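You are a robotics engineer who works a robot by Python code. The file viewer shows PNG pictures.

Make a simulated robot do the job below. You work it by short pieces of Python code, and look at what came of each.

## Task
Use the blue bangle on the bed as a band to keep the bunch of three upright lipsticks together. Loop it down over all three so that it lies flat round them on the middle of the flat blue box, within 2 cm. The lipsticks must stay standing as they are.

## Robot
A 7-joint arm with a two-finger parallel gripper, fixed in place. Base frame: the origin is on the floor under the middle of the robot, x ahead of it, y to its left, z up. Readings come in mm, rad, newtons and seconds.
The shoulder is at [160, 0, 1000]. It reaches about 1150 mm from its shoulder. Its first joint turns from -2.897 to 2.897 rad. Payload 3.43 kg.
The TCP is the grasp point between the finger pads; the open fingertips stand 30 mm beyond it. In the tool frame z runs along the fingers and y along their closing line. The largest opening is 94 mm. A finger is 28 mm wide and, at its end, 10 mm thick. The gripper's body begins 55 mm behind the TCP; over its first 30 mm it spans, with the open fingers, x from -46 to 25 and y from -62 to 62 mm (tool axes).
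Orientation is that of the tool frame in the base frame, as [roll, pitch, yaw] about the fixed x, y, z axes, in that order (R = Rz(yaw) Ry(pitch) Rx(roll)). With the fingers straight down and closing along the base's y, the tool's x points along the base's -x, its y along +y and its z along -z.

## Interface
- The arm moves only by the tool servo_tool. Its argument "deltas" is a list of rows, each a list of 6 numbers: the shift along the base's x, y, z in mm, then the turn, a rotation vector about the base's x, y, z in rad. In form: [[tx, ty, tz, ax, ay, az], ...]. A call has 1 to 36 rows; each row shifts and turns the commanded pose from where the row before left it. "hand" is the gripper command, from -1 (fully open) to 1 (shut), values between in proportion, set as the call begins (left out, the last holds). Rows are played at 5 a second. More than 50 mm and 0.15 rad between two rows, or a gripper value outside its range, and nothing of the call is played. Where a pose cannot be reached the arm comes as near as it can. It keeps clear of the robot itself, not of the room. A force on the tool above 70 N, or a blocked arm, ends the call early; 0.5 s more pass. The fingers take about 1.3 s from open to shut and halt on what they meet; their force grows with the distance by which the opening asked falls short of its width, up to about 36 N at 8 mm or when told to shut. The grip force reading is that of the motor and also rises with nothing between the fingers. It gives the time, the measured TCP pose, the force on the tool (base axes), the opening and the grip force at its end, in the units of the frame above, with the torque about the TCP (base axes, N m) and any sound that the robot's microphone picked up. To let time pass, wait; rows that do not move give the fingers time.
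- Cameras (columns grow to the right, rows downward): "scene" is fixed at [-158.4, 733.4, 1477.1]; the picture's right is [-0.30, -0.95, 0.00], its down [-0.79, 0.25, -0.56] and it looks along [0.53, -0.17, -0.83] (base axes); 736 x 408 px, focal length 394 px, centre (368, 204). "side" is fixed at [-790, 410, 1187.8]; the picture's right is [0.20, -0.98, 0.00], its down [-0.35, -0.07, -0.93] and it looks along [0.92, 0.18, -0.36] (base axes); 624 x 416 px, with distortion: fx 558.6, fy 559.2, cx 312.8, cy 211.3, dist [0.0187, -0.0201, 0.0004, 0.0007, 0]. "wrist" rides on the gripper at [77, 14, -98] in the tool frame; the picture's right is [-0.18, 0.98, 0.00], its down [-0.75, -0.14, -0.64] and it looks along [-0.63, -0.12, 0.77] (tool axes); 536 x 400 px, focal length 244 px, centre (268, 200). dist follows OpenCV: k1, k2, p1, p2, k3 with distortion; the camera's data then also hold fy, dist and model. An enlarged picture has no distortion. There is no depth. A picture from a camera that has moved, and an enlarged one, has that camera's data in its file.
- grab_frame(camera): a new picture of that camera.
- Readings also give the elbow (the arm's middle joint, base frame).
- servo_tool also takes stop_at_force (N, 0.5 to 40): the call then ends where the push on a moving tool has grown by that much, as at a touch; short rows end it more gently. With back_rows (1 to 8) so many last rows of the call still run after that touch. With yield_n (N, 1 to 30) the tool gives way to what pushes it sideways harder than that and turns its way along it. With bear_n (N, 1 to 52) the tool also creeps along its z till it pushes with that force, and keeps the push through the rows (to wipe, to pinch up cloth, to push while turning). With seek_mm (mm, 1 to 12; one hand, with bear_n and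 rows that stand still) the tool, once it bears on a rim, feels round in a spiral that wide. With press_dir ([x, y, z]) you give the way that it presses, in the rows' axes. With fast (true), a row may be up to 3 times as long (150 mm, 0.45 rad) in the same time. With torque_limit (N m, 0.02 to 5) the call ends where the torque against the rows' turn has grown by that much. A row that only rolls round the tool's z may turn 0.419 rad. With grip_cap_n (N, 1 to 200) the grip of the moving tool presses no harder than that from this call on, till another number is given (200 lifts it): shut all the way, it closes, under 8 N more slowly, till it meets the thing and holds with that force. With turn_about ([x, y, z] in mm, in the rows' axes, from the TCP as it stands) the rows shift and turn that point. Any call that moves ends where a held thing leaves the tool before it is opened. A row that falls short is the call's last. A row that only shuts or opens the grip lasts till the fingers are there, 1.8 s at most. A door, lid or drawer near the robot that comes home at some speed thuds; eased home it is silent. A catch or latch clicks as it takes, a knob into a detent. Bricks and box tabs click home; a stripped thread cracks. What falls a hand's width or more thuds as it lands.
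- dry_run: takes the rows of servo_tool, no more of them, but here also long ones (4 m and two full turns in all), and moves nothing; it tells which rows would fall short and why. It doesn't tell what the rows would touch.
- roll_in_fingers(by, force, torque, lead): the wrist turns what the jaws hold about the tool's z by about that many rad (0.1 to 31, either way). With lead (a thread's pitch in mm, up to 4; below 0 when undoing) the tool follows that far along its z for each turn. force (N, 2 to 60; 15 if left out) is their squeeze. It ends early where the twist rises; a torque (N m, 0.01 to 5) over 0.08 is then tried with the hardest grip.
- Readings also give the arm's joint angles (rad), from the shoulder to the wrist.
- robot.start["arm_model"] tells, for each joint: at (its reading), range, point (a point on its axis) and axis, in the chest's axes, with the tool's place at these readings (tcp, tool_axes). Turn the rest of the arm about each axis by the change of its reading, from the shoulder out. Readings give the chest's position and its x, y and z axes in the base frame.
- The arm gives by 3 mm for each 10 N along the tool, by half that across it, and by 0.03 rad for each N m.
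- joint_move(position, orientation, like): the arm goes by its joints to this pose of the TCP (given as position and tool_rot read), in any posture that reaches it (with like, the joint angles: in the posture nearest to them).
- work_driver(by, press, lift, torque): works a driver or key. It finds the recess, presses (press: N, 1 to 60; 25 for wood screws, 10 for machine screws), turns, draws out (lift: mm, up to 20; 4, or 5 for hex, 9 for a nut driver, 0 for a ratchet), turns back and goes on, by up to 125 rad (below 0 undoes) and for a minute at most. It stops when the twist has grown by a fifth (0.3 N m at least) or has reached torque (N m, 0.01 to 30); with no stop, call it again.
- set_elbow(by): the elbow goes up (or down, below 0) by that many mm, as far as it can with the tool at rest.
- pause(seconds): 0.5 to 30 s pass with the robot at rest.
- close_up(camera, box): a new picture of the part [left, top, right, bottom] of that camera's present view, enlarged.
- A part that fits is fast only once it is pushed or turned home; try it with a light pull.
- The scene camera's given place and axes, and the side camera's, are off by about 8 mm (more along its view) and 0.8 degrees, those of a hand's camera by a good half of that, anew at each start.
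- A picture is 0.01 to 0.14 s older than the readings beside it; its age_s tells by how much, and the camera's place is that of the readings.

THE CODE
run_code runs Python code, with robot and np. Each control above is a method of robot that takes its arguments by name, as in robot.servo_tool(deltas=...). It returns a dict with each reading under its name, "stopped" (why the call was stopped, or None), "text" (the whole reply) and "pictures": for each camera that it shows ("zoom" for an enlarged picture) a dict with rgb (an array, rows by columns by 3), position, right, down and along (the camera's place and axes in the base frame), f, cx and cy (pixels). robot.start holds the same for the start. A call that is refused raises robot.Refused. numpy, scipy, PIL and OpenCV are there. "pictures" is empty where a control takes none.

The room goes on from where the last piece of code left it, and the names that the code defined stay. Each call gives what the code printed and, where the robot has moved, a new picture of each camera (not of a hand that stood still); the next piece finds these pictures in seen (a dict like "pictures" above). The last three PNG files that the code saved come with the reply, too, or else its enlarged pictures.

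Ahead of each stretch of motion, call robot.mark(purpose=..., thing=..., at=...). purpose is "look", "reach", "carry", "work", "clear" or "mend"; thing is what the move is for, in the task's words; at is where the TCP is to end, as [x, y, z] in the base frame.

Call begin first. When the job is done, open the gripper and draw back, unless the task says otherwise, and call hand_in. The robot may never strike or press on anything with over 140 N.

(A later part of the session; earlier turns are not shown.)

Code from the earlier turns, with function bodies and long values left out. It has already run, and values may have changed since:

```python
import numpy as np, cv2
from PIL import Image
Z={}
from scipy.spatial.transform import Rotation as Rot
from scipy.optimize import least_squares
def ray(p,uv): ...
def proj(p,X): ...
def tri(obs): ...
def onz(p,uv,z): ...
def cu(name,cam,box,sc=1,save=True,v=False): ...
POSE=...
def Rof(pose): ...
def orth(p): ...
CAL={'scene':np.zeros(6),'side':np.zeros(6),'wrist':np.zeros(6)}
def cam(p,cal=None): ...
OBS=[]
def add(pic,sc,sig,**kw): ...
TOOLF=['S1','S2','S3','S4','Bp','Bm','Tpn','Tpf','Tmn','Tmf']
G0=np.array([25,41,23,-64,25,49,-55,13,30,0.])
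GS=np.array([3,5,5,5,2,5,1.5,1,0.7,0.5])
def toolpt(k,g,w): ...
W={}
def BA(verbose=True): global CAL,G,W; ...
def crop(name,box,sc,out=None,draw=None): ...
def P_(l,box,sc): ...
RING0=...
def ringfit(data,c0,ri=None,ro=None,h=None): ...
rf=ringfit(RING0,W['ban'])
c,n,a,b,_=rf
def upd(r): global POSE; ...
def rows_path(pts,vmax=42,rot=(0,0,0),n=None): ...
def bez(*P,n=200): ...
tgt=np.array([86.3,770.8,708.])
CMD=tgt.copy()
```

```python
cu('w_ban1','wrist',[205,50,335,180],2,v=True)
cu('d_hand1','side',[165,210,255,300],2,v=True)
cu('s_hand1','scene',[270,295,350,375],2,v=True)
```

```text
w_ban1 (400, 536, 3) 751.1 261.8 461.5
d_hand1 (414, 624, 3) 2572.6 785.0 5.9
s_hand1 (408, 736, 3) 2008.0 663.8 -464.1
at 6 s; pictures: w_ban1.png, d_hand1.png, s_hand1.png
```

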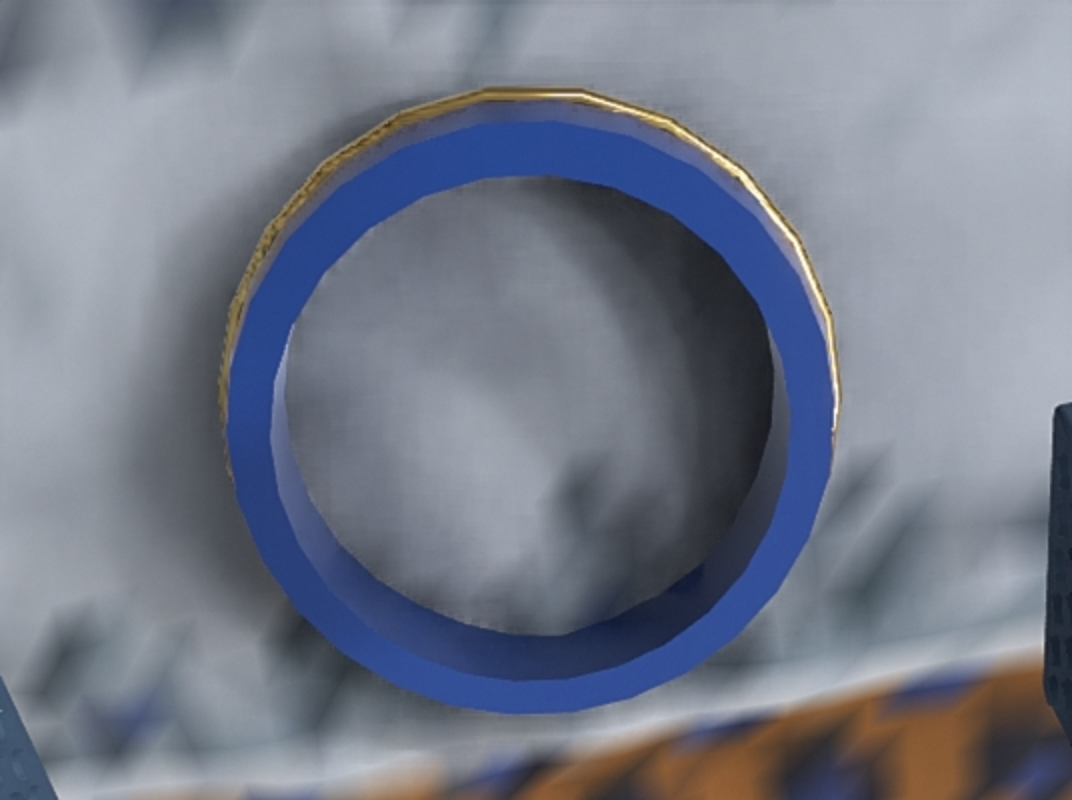

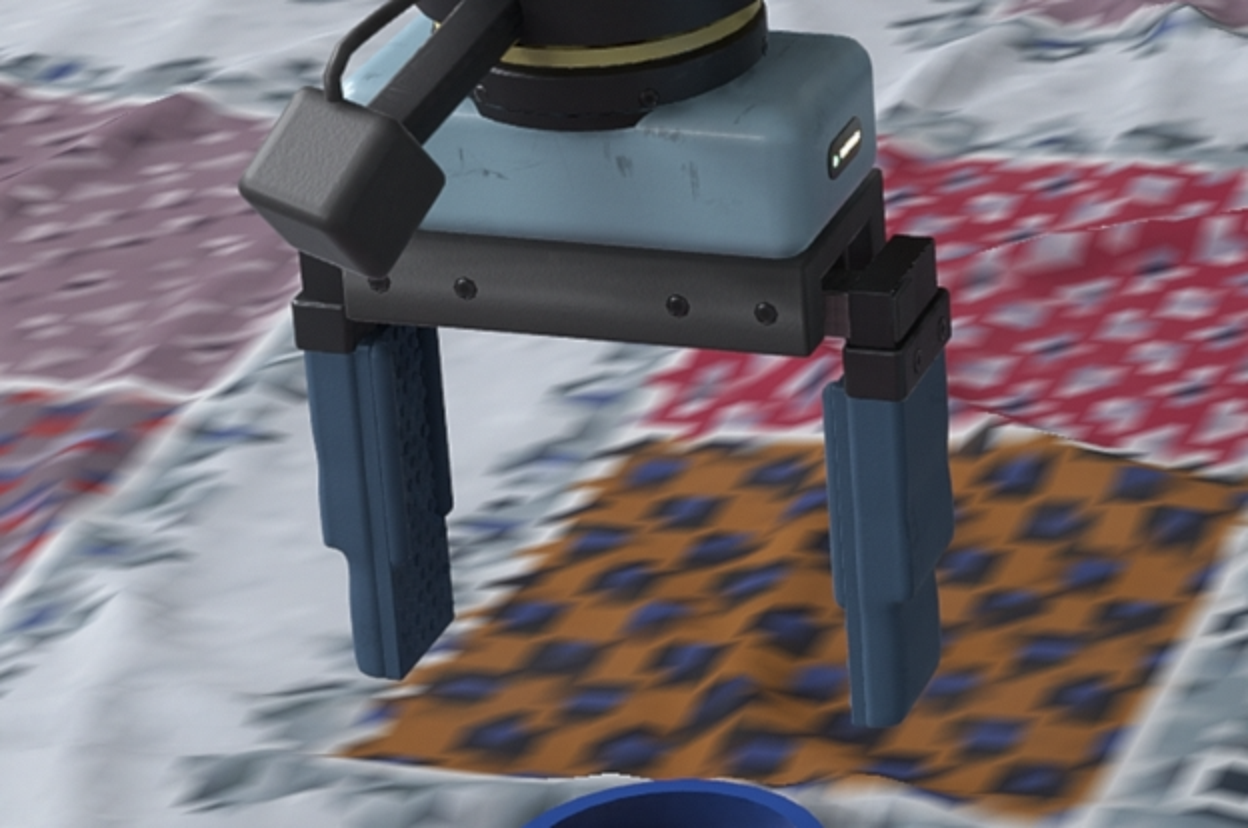

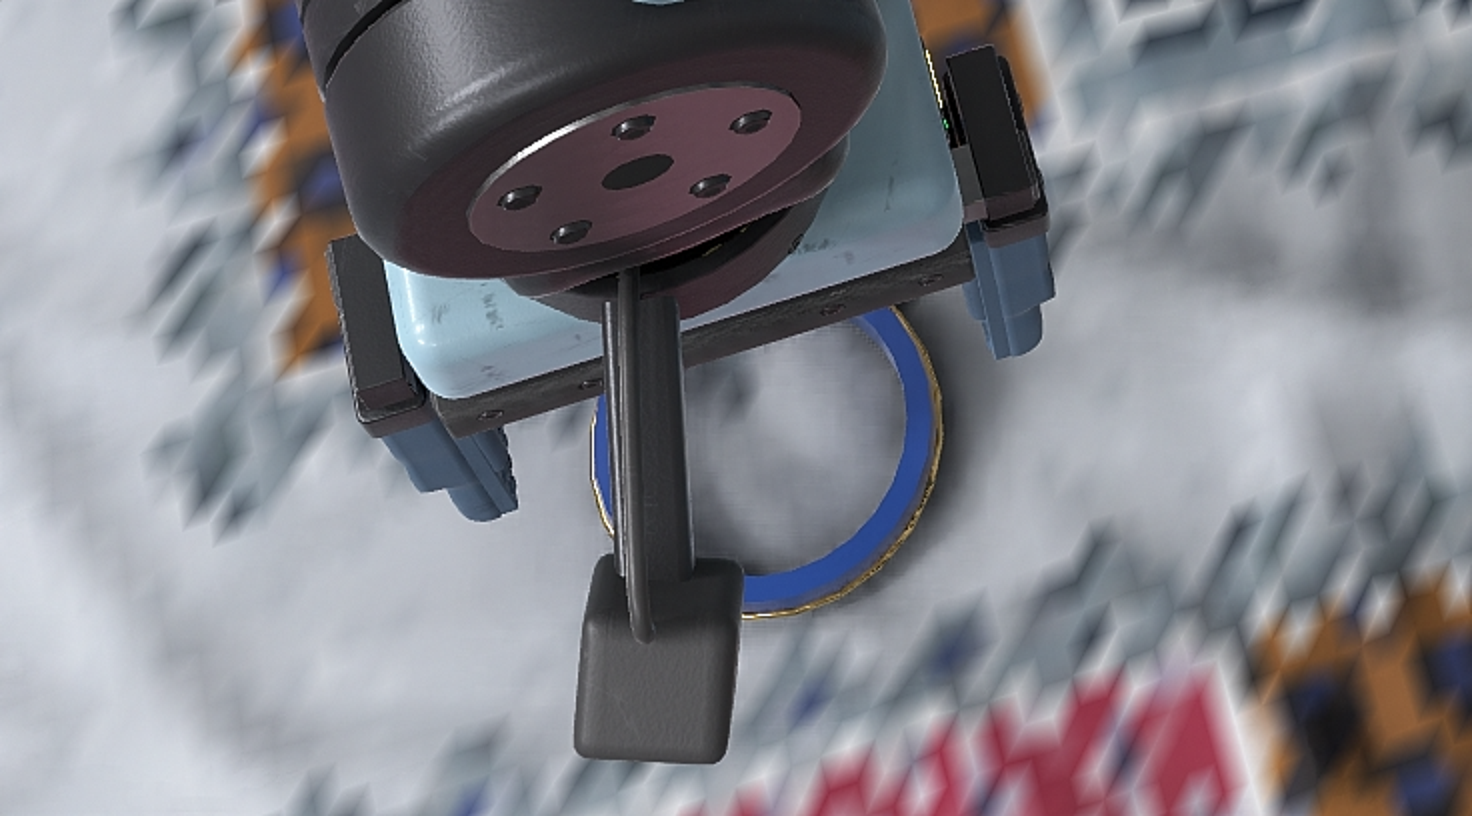

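```python
add('d_hand1',2,0.7,S1=(379,282),S2=(465,289),S3=(678,306),S4=(766,314))
add('d_hand1',2,1.5,Bp=(347,318),Bm=(808,356),Tpn=(401,680),Tpf=(454,618),Tmn=(851,726))
add('s_hand1',2,0.8,S1=(490,415),S2=(590,384),S3=(833,310),S4=(930,280))
add('s_hand1',2,1.5,Bp=(457,440),Tpn=(517,511),Tmn=(994,360))
RW1=[('w_ban1','in',P_([(520,176),(610,187),(695,232),(755,302),(786,385),(786,480),(750,565),(690,630),(610,671),(530,681),(450,668),(370,628),(305,555),(274,470),(276,380),(318,280),(380,220),(450,186)],(0,0),2)),
('w_ban1','out',P_([(530,121),(640,142),(735,200),(800,280),(831,380),(828,470),(785,577),(715,655),(630,699),(530,713),(430,697),(345,655),(275,580),(235,485),(229,390),(262,280),(330,195),(420,140)],(0,0),2))]
OBS[:]=[o for o in OBS if o[1]!='ban']
RINGS={'bed':RING0+RW1}; RX={'bed':np.r_[rf[0],0,0]}; RD=np.array([29.7,34.75,15.]); PE={}
def cam(p,cal=None,pe=None):
    if isinstance(p,str):p=Z[p]
    c=(cal or CAL)[p['cam']]
    if '_M' not in p: p['_M']=orth(p)
    M=p['_M']; M2=M@Rot.from_rotvec(c[3:]).as_matrix(); pos=p['position']+M@c[:3]
    if p['cam']=='wrist':
        e=(PE if pe is None else pe).get(p['pose']['id'])
        if e is not None:
            Re=Rot.from_rotvec(e[3:]).as_matrix();pos=p['pose']['p']+e[:3]+Re@(pos-p['pose']['p']);M2=Re@M2
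    return dict(position=pos,right=M2[:,0],down=M2[:,1],along=M2[:,2],f=p['f'],cx=p['cx'],cy=p['cy'])
def toolpose(po,pe=None):
    e=(PE if pe is None else pe).get(po['id'],np.zeros(6));return po['p']+e[:3],Rot.from_rotvec(e[3:]).as_matrix()@Rof(po)
def rays(p,uv):
    uv=np.atleast_2d(uv);d=p['along']+np.outer((uv[:,0]-p['cx'])/p['f'],p['right'])+np.outer((uv[:,1]-p['cy'])/p['f'],p['down']);return p['position'],d
def ringres(p,kind,pts,c,n,rd):
    cc=c-n*rd[2]*kind.endswith('b');o,d=rays(p,pts);X=o+d*(((cc-o)@n)/(d@n))[:,None]
    return np.linalg.norm(X-cc,axis=1)-(rd[0] if kind.startswith('in') else rd[1])
def BA(verbose=True,ps=0.5,rs=0.0015):
    global CAL,G,W,RX,RD,PE
    names=sorted({o[1] for o in OBS if o[1] not in TOOLF})
    names=[n for n in names if sum(o[1]==n for o in OBS)>1]
    X0=[tri([(cam(o[0]),o[2]) for o in OBS if o[1]==n])[0] for n in names]
    obs=[o for o in OBS if o[1] in names or o[1] in TOOLF]
    rk=list(RINGS);pics={o[0] for o in obs}|{d[0] for k in rk for d in RINGS[k]}
    ids=sorted({Z[p]['pose']['id'] for p in pics})
    x0=np.concatenate([CAL['scene'],CAL['side'],CAL['wrist'],G,RD,np.ravel([RX[k] for k in rk]),np.ravel([PE.get(i,np.zeros(6)) for i in ids]),np.ravel(X0)])
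    sg=np.array([6,6,12,.01,.01,.01]);SG=np.concatenate([sg,sg,sg*.55]);a=31+5*len(rk);b=a+6*len(ids)
    def un(x): return {'scene':x[:6],'side':x[6:12],'wrist':x[12:18]},x[18:28],x[28:31],dict(zip(rk,x[31:a].reshape(-1,5))),dict(zip(ids,x[a:b].reshape(-1,6))),dict(zip(names,x[b:].reshape(-1,3)))
    def res(x):
        cal,g,rd,rx,pe,w=un(x);cs={n:cam(n,cal,pe) for n in pics};tp={n:toolpose(Z[n]['pose'],pe) for n in pics};r=[]
        for pic,k,uv,s in obs:
            X=tp[pic][0]+tp[pic][1]@toolpt(k,g,Z[pic]['pose']['w']) if k in TOOLF else w[k]
            r.append((proj(cs[pic],X)-uv)/s)
        ex=[w[n][2]/3 for n in names if n.startswith('fl')]+[(rd[2]-15)/2]
        for k in rk:
            for pic,kind,pts in RINGS[k]:
                c=rx[k][:3];n=np.r_[rx[k][3:],1.];n/=np.linalg.norm(n)
                if k.startswith('held'): c=tp[pic][0]+tp[pic][1]@c;n=tp[pic][1]@(-n)
                ex+=list(ringres(cs[pic],kind,pts,c,n,rd)/{'wrist':.15,'scene':.25,'side':.4}[Z[pic]['cam']])
        return np.concatenate([np.ravel(r),x[:18]/SG,(g-G0)/GS,ex,(x[a:b].reshape(-1,6)/np.r_[[ps]*3,[rs]*3]).ravel()])
    s=least_squares(res,x0,x_scale='jac',loss='soft_l1',f_scale=2)
    CAL,G,RD,RX,PE,W=un(s.x)
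    if verbose:
        for k,c in CAL.items():print(k,c[:3],np.degrees(c[3:]))
        print('G',G,'RD',RD,'cost',s.cost,len(s.fun))
        for k in rk:print('ring',k,RX[k][:3],np.degrees(RX[k][3:]))
        for i in ids:print('pose err',i,PE[i][:3],np.degrees(PE[i][3:]))
        for n in names:print(n,W[n])
        for o,r in zip(obs,s.fun[:2*len(obs)].reshape(-1,2)):
            if np.abs(r).max()>1.8:print('res',o[0],o[1],r*o[3])
    return s
s=BA()
s=BA(ps=2,rs=.004)
```

```text
scene [ 6.87  4.02 -8.43] [-0.2  -0.06 -0.11]
side [5.77 3.66 3.76] [-0.46  0.09  0.23]
wrist [ 1.02  3.71 10.77] [-0.23 -0.27  0.07]
G [ 24.28  39.38  21.67 -63.88  23.76  47.07 -55.22  13.61  29.98   0.61] RD [29.88 34.83 15.  ] cost 57.6552434179012 262
ring bed [ 86.34 771.84 633.02] [-0.14  0.35]
pose err 0 [-0.    0.07 -0.06] [ 0.13 -0.05  0.01]
pose err 1 [ 0.04 -0.    0.1 ] [-0.25  0.04 -0.05]
boxF [744.57 639.33 647.98]
boxL [684.21 742.9  648.88]
boxN [604.48 697.88 649.  ]
boxR [666.61 595.08 647.16]
brown [658.54 669.52 721.48]
cab [1227.5   149.47  -11.69]
crutch [ 781.63 -502.35   25.11]
fl1 [1048.06  216.16   -0.31]
pink [679.13 680.68 720.31]
red [680.98 656.64 719.63]
res s_f0 fl1 [ 1.46 -0.13]
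res s_box boxR [-0.23  2.47]
res s_hand1 Tpn [ 3.45 -0.75]
res s_hand1 Tmn [2.92 0.3 ]
scene [ 4.97  2.8  -6.97] [-0.27  0.04 -0.12]
side [4.76 2.6  6.31] [-0.49  0.13  0.24]
wrist [ 1.06  3.85 11.11] [-0.15 -0.26  0.07]
G [ 24.02  39.33  21.64 -63.66  23.55  47.01 -55.03  13.58  29.95   0.55] RD [29.81 34.75 15.  ] cost 52.36045826687685 262
ring bed [ 86.87 771.88 633.66] [-0.1   0.37]
pose err 0 [-0.3   0.77 -0.11] [ 0.13 -0.07  0.  ]
pose err 1 [0.65 0.1  0.58] [-0.36  0.06 -0.17]
boxF [743.52 639.4  648.4 ]
boxL [682.88 742.55 649.33]
boxN [603.5  697.72 649.45]
boxR [665.68 595.21 647.65]
brown [657.52 669.44 721.69]
cab [1220.72  151.75   -5.96]
crutch [ 782.47 -505.54   20.56]
fl1 [1046.52  216.73   -0.29]
pink [678.01 680.56 720.52]
red [679.87 656.59 719.84]
res s_hand1 Tpn [ 3.5  -0.84]
res s_hand1 Tmn [3.16 0.45]
at 6 s; pictures: none, as the robot has not moved
```

```python
tgt=np.array([86.2,771.6,651.8])
robot.mark(purpose='reach',thing='blue bangle',at=tgt.tolist())
CMD=CMD+tgt-POSE['p']
r=upd(robot.servo_tool(deltas=rows_path([POSE['p'],tgt],n=7)))
cu('w_ban2','wrist',[170,100,370,290],2,v=True)
cu('d_hand2','side',[168,228,262,326],2,v=True)
```

```text
time: 7.3
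position: [86.8, 772.3, 651.5]
tool_rot: [-3.141, 0.0, 3.141]
force: [0.2, -0.5, -1.2]
moment: [-0.02, -0.02, 0.02]
gripper_width: 94.2
gripper_force: 0.0
joint angles: [-1.686, 1.124, -0.033, 1.347, 0.049, 0.672, 1.634]
elbow: [107.3, 463.6, 1175.9]
joints allow a turn about the tool's z of: [1.92, -5.411]
chest position: [161.0, -0.8, 998.9]
chest axes: [[1.0, -0.0001, -0.0002], [0.0001, 1.0, -0.0002], [0.0002, 0.0002, 1.0]]
w_ban2 (400, 536, 3) 513.9 263.8 210.5
d_hand2 (414, 624, 3) 2365.1 725.6 -70.7
at 7 s; pictures: scene, wrist, side, w_ban2.png, d_hand2.png
```

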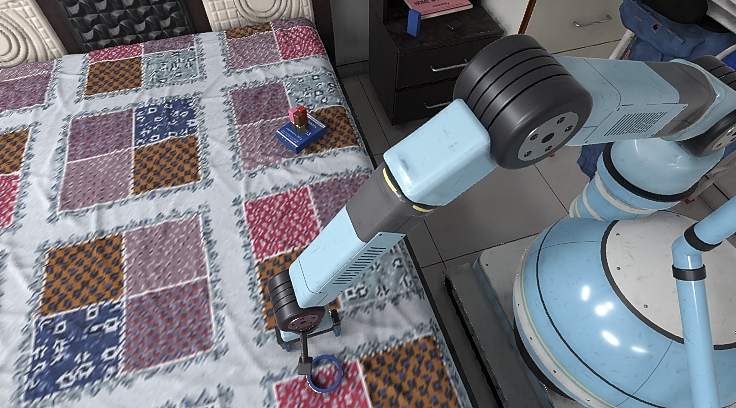

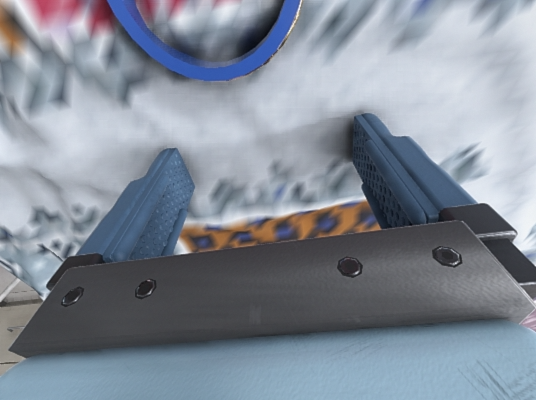

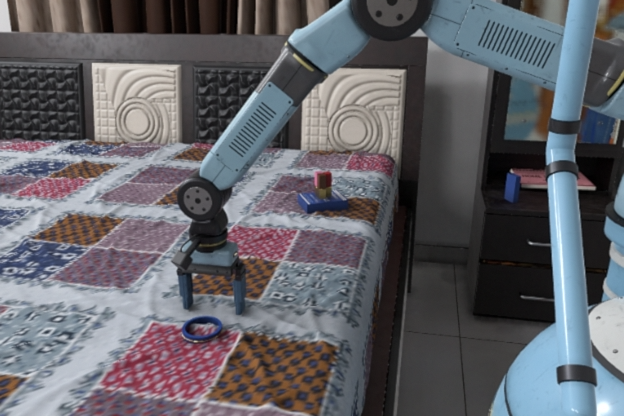

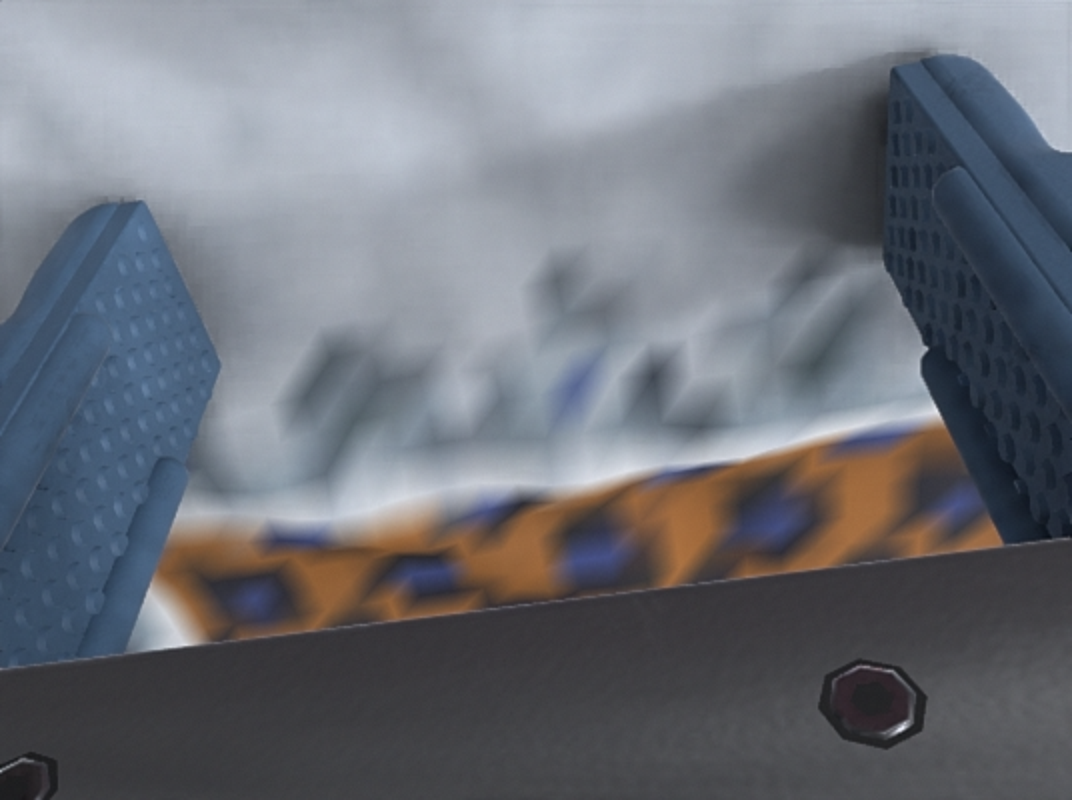

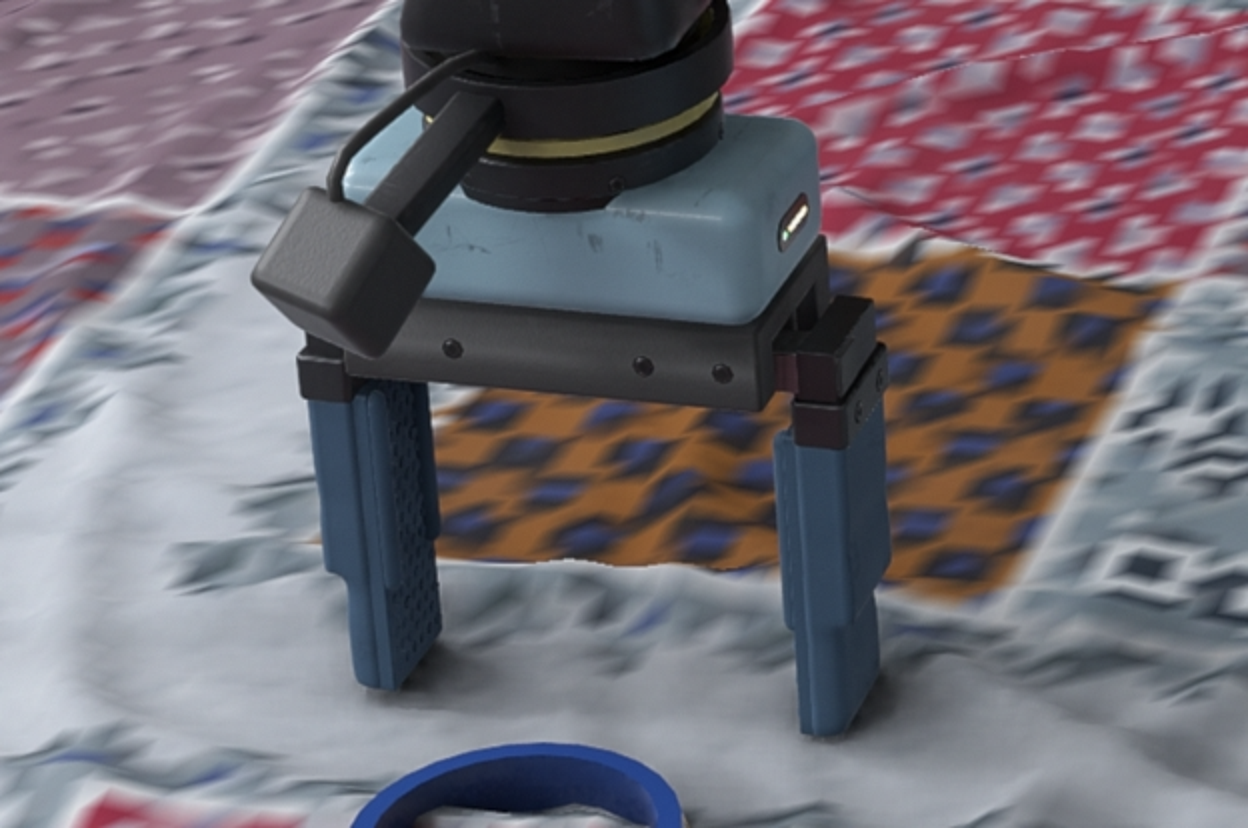

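```python
cu('s_ban2','scene',[290,340,358,407],2,v=True)
cu('d_ban2','side',[168,294,238,364],2,v=True)
cu('w_ban2b','wrist',[100,0,310,150],2,v=True)
```

```text
s_ban2 (408, 736, 3) 2397.6 635.9 -828.2
d_ban2 (414, 624, 3) 3313.2 962.6 -489.2
w_ban2b (400, 536, 3) 623.1 428.8 510.5
at 7 s; pictures: s_ban2.png, d_ban2.png, w_ban2b.png
```

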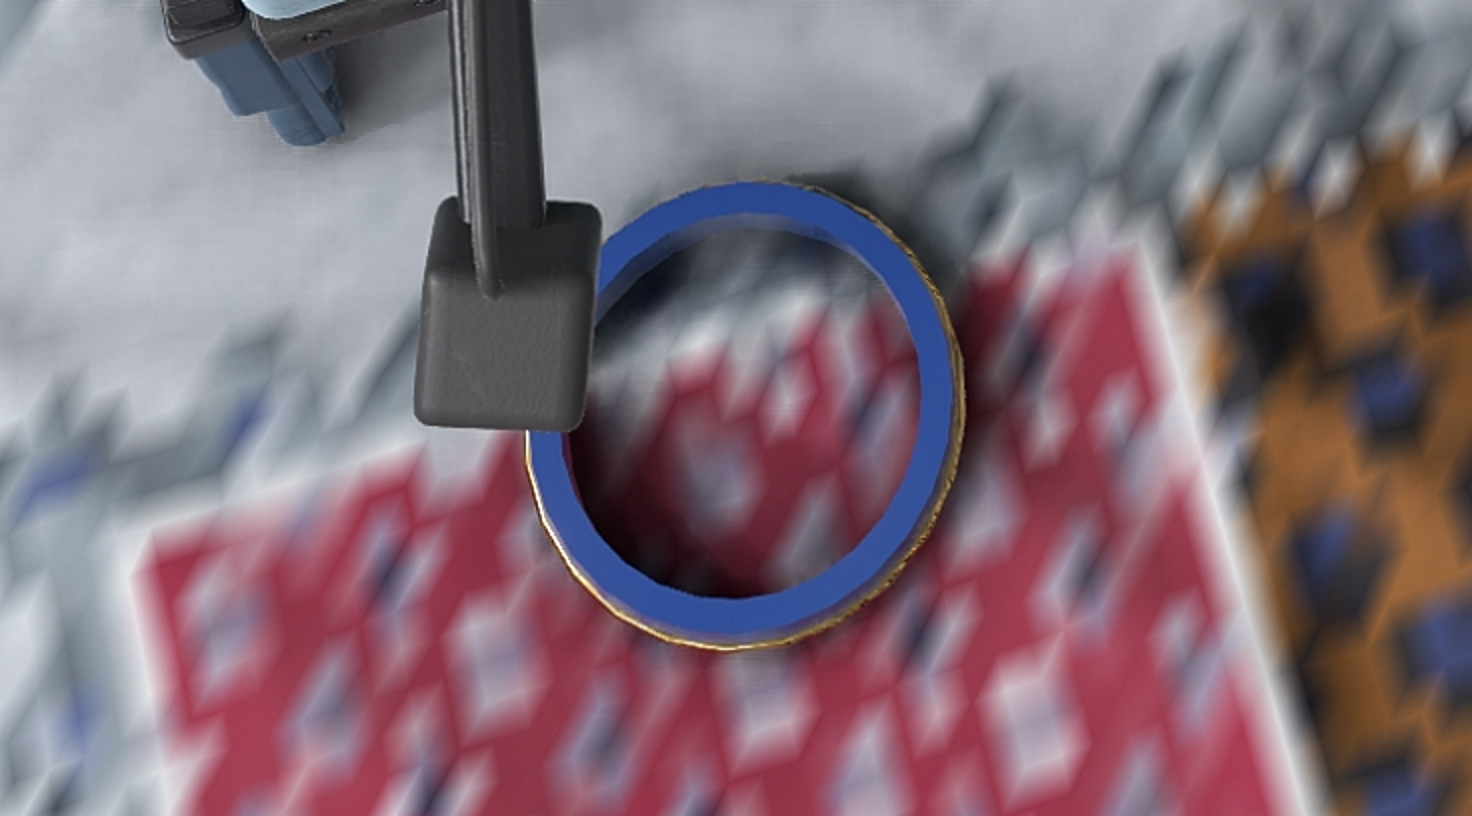

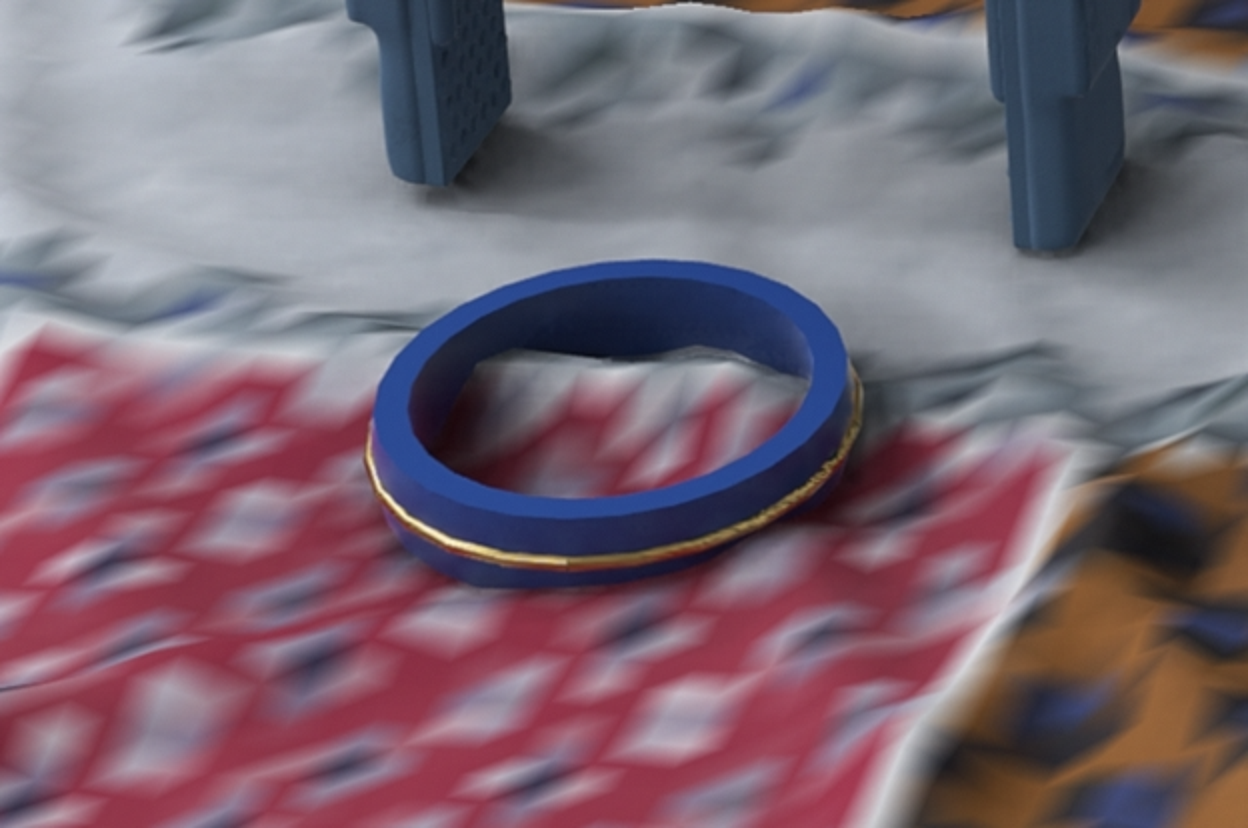

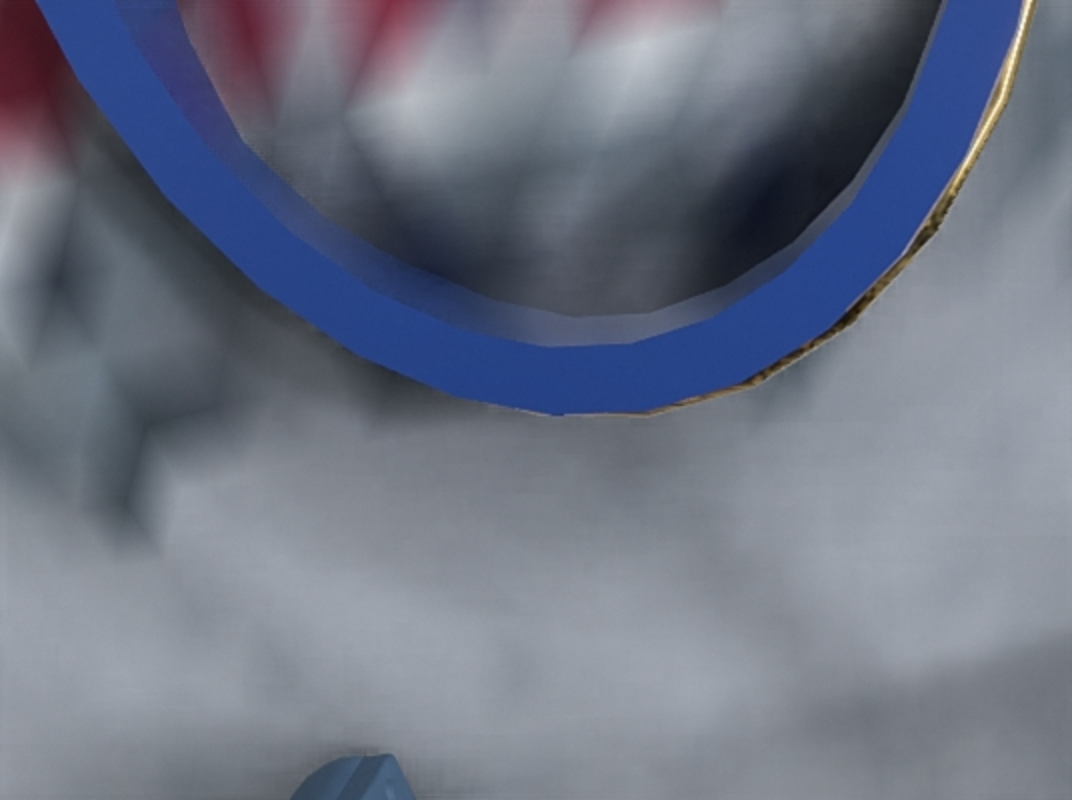

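```python
add('d_hand2',2,0.7,S2=(453,349),S3=(643,367),S4=(722,374))
add('d_ban2',2,1.5,Tpn=(447,187),Tpf=(512,101),Tmn=(1014,249))
RINGS['bed2']=[('s_ban2','in',P_([(755,213),(830,231),(890,283),(920,370),(908,460),(860,540),(795,586),(730,598),(660,581),(600,531),(565,460),(630,272),(690,226)],(0,0),2)),
('s_ban2','out',P_([(755,182),(840,201),(912,265),(949,360),(940,465),(885,562),(810,617),(730,631),(645,611),(575,551),(534,470),(620,234),(685,195)],(0,0),2)),
('d_ban2','in',P_([(650,277),(740,289),(800,329),(812,375),(775,432),(690,479),(570,498),(470,478),(412,425),(420,370),(480,318),(560,288)],(0,0),2)),
('d_ban2','out',P_([(655,260),(760,276),(830,321),(847,380),(800,445),(700,498),(570,519),(455,498),(380,440),(385,375),(460,308),(555,270)],(0,0),2)),
('w_ban2b','in',P_([(117,5),(160,80),(225,160),(295,235),(375,290),(460,327),(550,346),(635,343),(715,315),(790,268),(850,205),(900,125),(940,20)],(0,0),2)),
('w_ban2b','out',P_([(38,5),(80,82),(160,190),(258,285),(355,352),(455,396),(560,414),(655,408),(750,376),(830,327),(900,256),(960,165),(1015,30)],(0,0),2))]
RX['bed2']=np.r_[10,765,633,0,0.]
s=BA(ps=.7,rs=.003)
old=seen['scene']['rgb'].astype(int)
new=robot.grab_frame(camera='scene');print(new.get('time'));new=new['pictures']['scene']['rgb'].astype(int)
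def bl(a):
    a=a[345:405,295:355];m=(a[...,2]-a[...,0]>50);y,x=np.nonzero(m);return x.mean(),y.mean(),m.sum()
print(bl(old),bl(new))
```

```text
scene [ 6.    3.52 -8.65] [-0.24 -0.   -0.13]
side [5.38 4.49 3.65] [-0.43  0.11  0.21]
wrist [ 0.98  3.75 10.8 ] [-0.18 -0.23  0.07]
G [ 24.23  39.38  21.66 -63.85  23.72  47.09 -55.16  13.64  29.96   0.64] RD [29.81 34.82 15.  ] cost 83.14186280196147 356
ring bed [ 86.22 771.88 632.67] [-0.23  0.37]
ring bed2 [  9.18 765.28 632.61] [-0.02  0.18]
pose err 0 [ 0.01  0.14 -0.12] [ 0.13 -0.06  0.  ]
pose err 1 [ 0.06  0.08 -0.34] [-0.36  0.05 -0.12]
pose err 2 [-0.   -0.1   0.57] [-0.01 -0.02 -0.04]
boxF [744.06 639.37 648.25]
boxL [683.36 742.78 649.1 ]
boxN [603.87 697.81 649.12]
boxR [666.14 595.1  647.4 ]
brown [657.93 669.5  721.58]
cab [1222.69  151.26   -7.22]
crutch [ 783.51 -506.72   19.73]
fl1 [1047.23  216.59   -0.3 ]
pink [678.45 680.65 720.43]
red [680.31 656.62 719.76]
res s_hand1 Tpn [ 3.61 -0.98]
res s_hand1 Tmn [3.03 0.27]
None
(np.float64(31.035087719298247), np.float64(27.80701754385965), np.int64(228)) (np.float64(31.101321585903083), np.float64(27.814977973568283), np.int64(227))
at 7 s; pictures: none, as the robot has not moved
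```

```python
tgt=np.array([9.3,765.3,651.0]);p0=POSE['p']
robot.mark(purpose='mend',thing='blue bangle',at=tgt.tolist())
r=upd(robot.servo_tool(deltas=rows_path(bez(p0,p0+[-5,-3,32],tgt+[5,0,32],tgt),n=9)))
cu('w_ban3','wrist',[170,100,370,290],2,v=True)
cu('d_ban3','side',[165,290,241,360],2,v=True)
```

```text
time: 9.4
position: [9.8, 765.8, 651.4]
tool_rot: [-3.141, 0.0, 3.141]
force: [0.5, -0.5, 0.7]
moment: [-0.01, -0.03, 0.0]
gripper_width: 94.2
gripper_force: 0.0
joint angles: [-1.792, 1.131, -0.045, 1.328, 0.063, 0.684, 1.724]
elbow: [60.3, 460.5, 1176.3]
joints allow a turn about the tool's z of: [1.745, -5.411]
chest position: [161.0, -0.8, 998.9]
chest axes: [[1.0, -0.0001, -0.0002], [0.0001, 1.0, -0.0002], [0.0002, 0.0002, 1.0]]
w_ban3 (400, 536, 3) 513.9 263.8 210.5
d_ban3 (414, 624, 3) 3309.4 961.8 -465.1
at 9 s; pictures: scene, wrist, side, w_ban3.png, d_ban3.png
```

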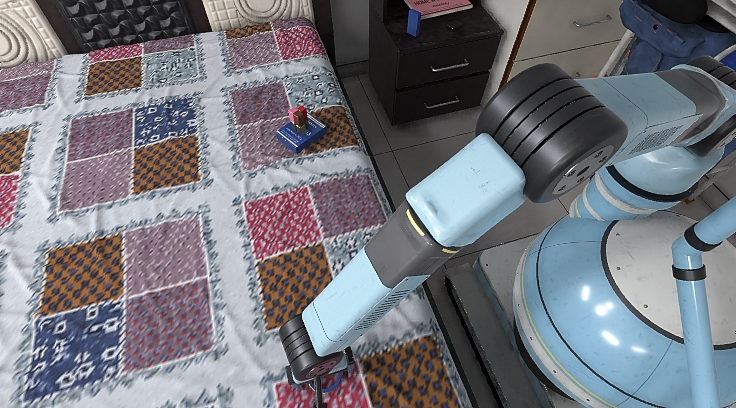

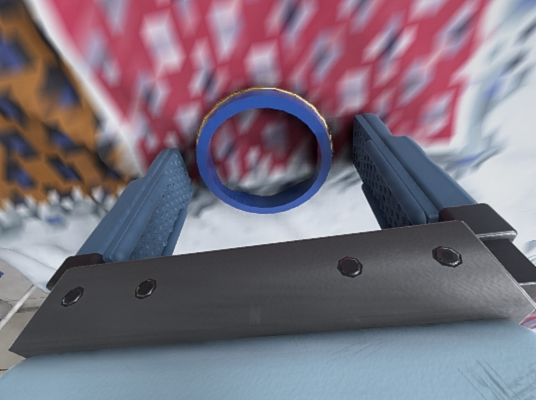

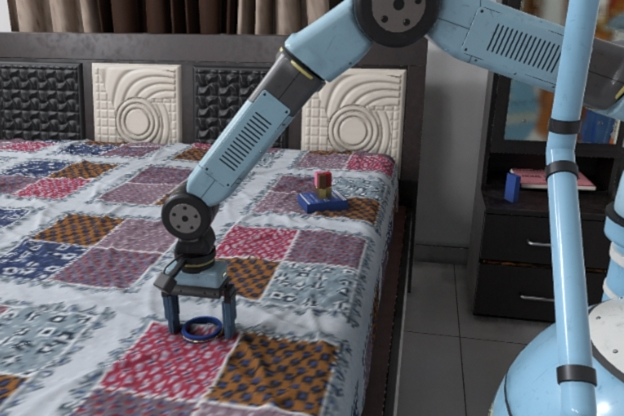

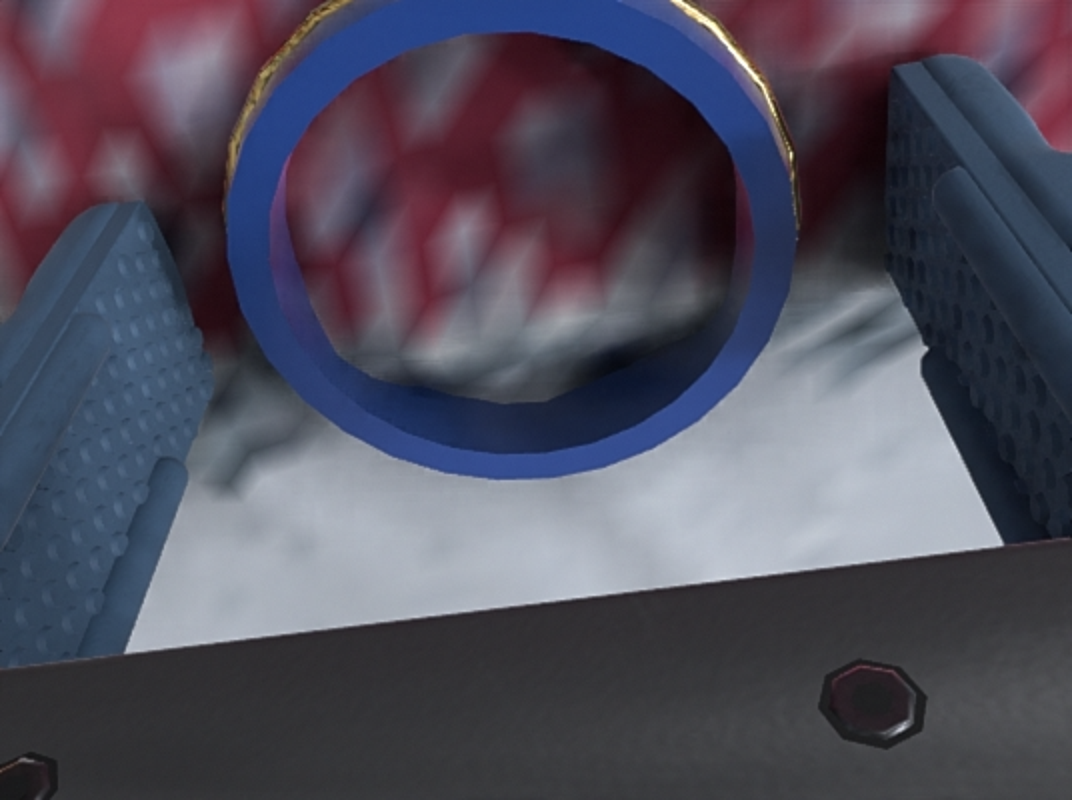

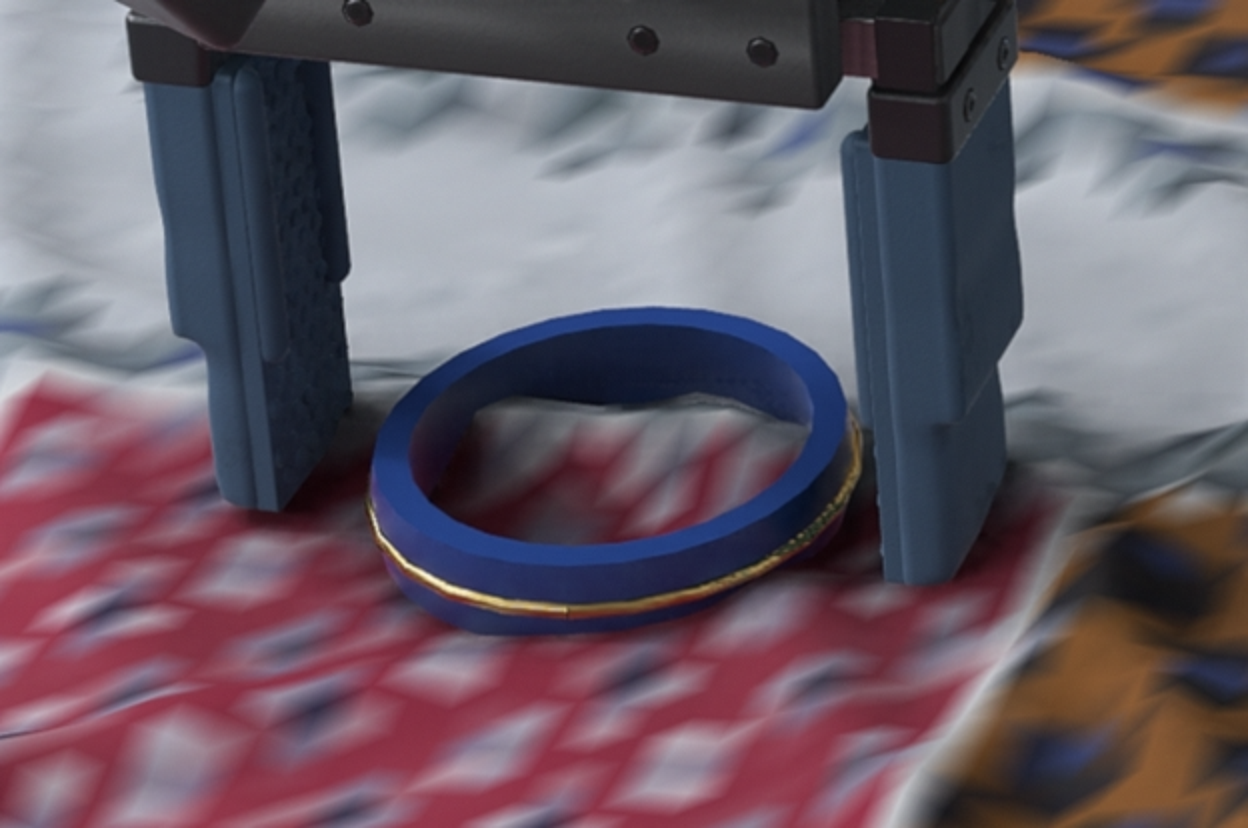

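```python
robot.mark(purpose='reach',thing='blue bangle',at=POSE['p'].tolist())
r=upd(robot.servo_tool(deltas=[[0]*6],hand=1,grip_cap_n=14))
cu('w_ban4','wrist',[185,75,345,225],2,v=True)
cu('d_ban4','side',[165,290,241,360],2,v=True)
```

```text
time: 11.2
position: [9.6, 765.9, 651.9]
tool_rot: [-3.141, 0.0, 3.141]
force: [0.3, 1.1, 1.8]
mean force: [0.04, -0.15, 0.16]
moment: [0.01, -0.02, 0.01]
gripper_width: 69.7
gripper_force: 11.5
joint angles: [-1.792, 1.129, -0.044, 1.33, 0.063, 0.682, 1.724]
elbow: [60.5, 459.1, 1171.8]
joints allow a turn about the tool's z of: [1.745, -5.411]
chest position: [161.0, -0.9, 998.9]
chest axes: [[1.0, -0.0001, -0.0002], [0.0001, 1.0, -0.0001], [0.0002, 0.0001, 1.0]]
w_ban4 (400, 536, 3) 651.0 276.0 333.3
d_ban4 (414, 624, 3) 3309.4 961.8 -465.1
at 11 s; pictures: scene, wrist, side, w_ban4.png, d_ban4.png
```

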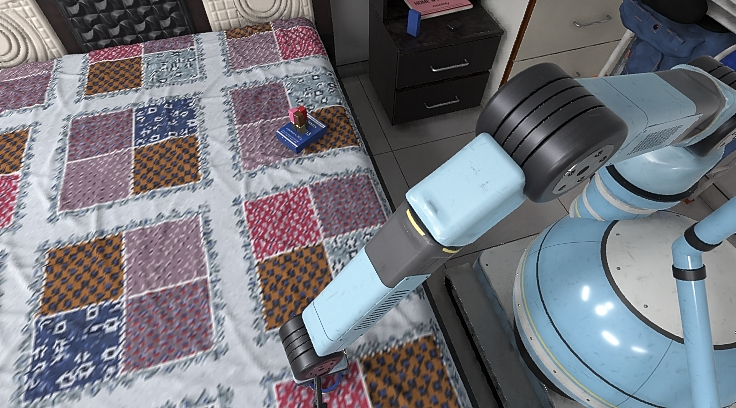

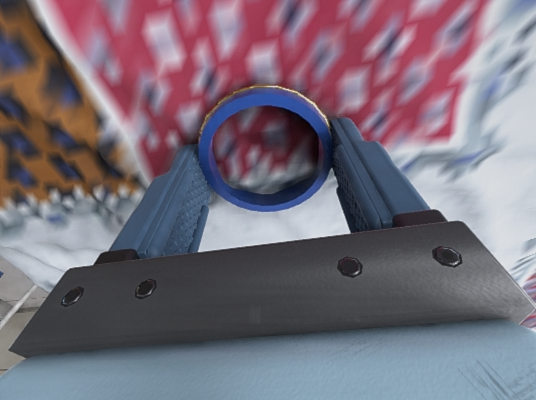

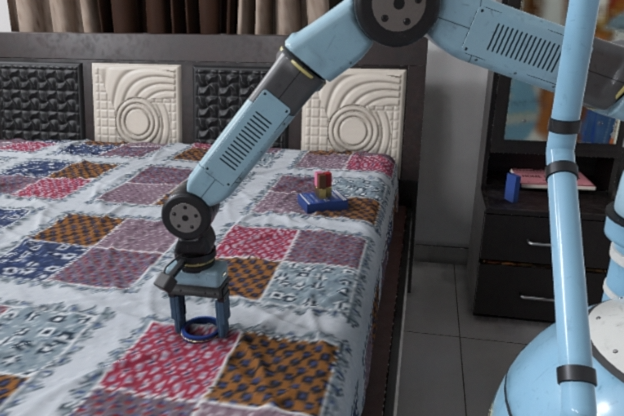

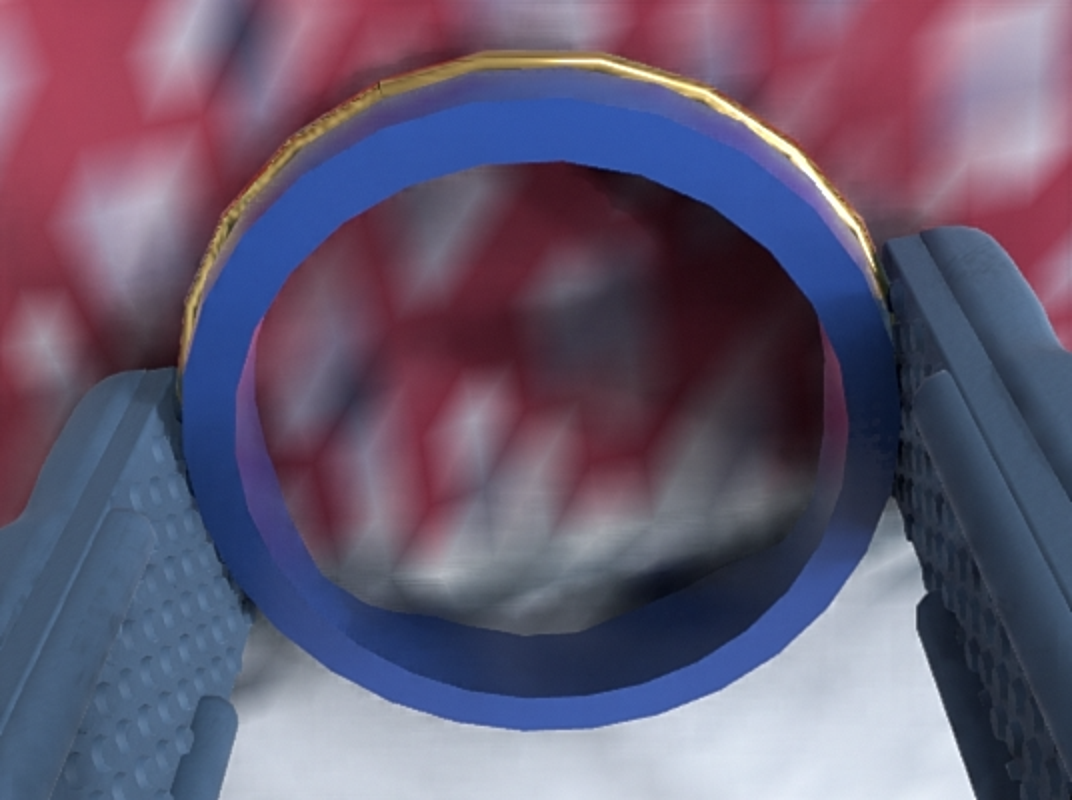

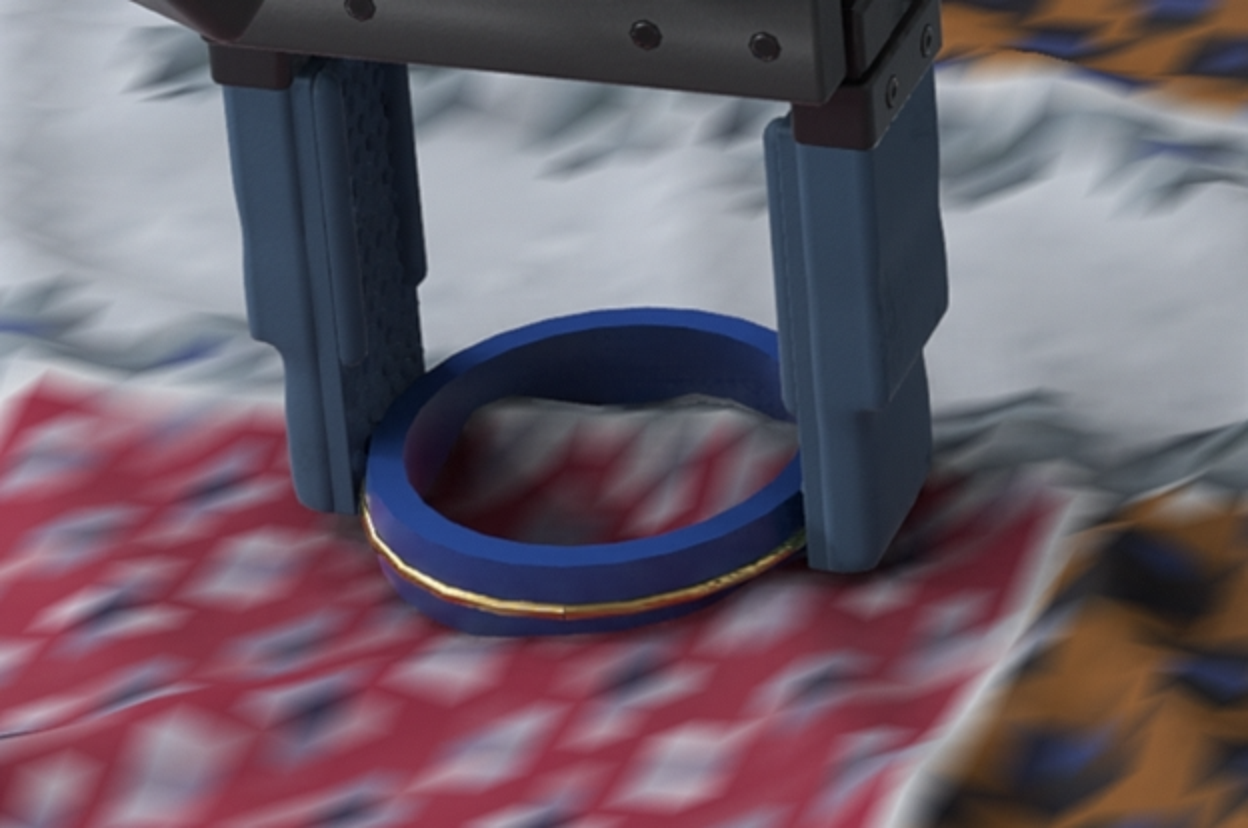

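```python
p=cu('s_box4','scene',[265,90,335,160],save=False)
g=lambda a:cv2.cvtColor(a[80:380,215:535],cv2.COLOR_RGB2GRAY).astype(np.float32)
sh=cv2.phaseCorrelate(g(Z['s_box']['rgb']),g(p['rgb']));df=np.abs(g(Z['s_box']['rgb'])-g(p['rgb'])).mean();print(sh,df)
if df<12:
    tgt=np.array([671.,669.3,788.]);p0=POSE['p']
    path=bez(p0,p0+[0,0,170],[300,725,830],[560,686,815],tgt)
    rows=rows_path(path,45);print(len(rows))
    robot.mark(purpose='carry',thing='blue bangle',at=tgt.tolist())
    r=upd(robot.servo_tool(deltas=rows))
    cu('w_5','wrist',[185,65,345,225],2,v=True)
    cu('d_5','side',[275,115,375,220],2,v=True)
    cu('s_5','scene',[245,55,345,160],2,v=True)
```

```text
((-0.01085805765288228, -0.025061479616738325), 0.9965363053679466) 16.491959
at 11 s; pictures: 037_zoom.png
```

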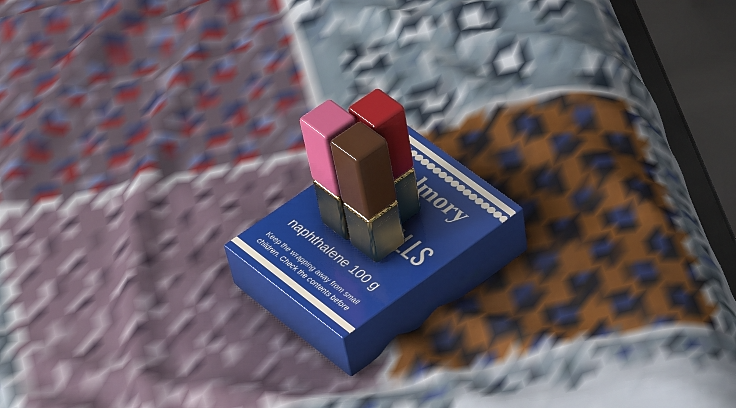

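```python
tgt=np.array([671.,669.3,788.]);p0=POSE['p']
path=bez(p0,p0+[0,0,170],[300,725,830],[560,686,815],tgt)
rows=rows_path(path,45);print(len(rows))
robot.mark(purpose='carry',thing='blue bangle',at=tgt.tolist())
r=upd(robot.servo_tool(deltas=rows))
cu('w_5','wrist',[185,65,345,225],2,v=True)
cu('d_5','side',[275,115,375,220],2,v=True)
cu('s_5','scene',[245,55,345,160],2,v=True)
```

```text
25
time: 16.6
position: [671.3, 671.2, 788.2]
tool_rot: [-3.141, -0.001, 3.141]
force: [-0.3, -0.1, -0.6]
moment: [-0.02, 0.0, 0.02]
gripper_width: 70.0
gripper_force: 11.9
joint angles: [-0.923, 1.052, -0.005, 1.122, 0.007, 0.967, 0.916]
elbow: [431.8, 363.3, 1208.8]
joints allow a turn about the tool's z of: [2.443, -4.363]
chest position: [161.5, -0.9, 998.8]
chest axes: [[1.0, 0.0, -0.0007], [0.0, 1.0, -0.0001], [0.0007, 0.0001, 1.0]]
w_5 (400, 536, 3) 610.3 275.5 337.5
d_5 (414, 624, 3) 2203.7 263.9 379.5
s_5 (408, 736, 3) 1529.9 651.7 579.0
at 17 s; pictures: scene, wrist, side, w_5.png, d_5.png, s_5.png
```

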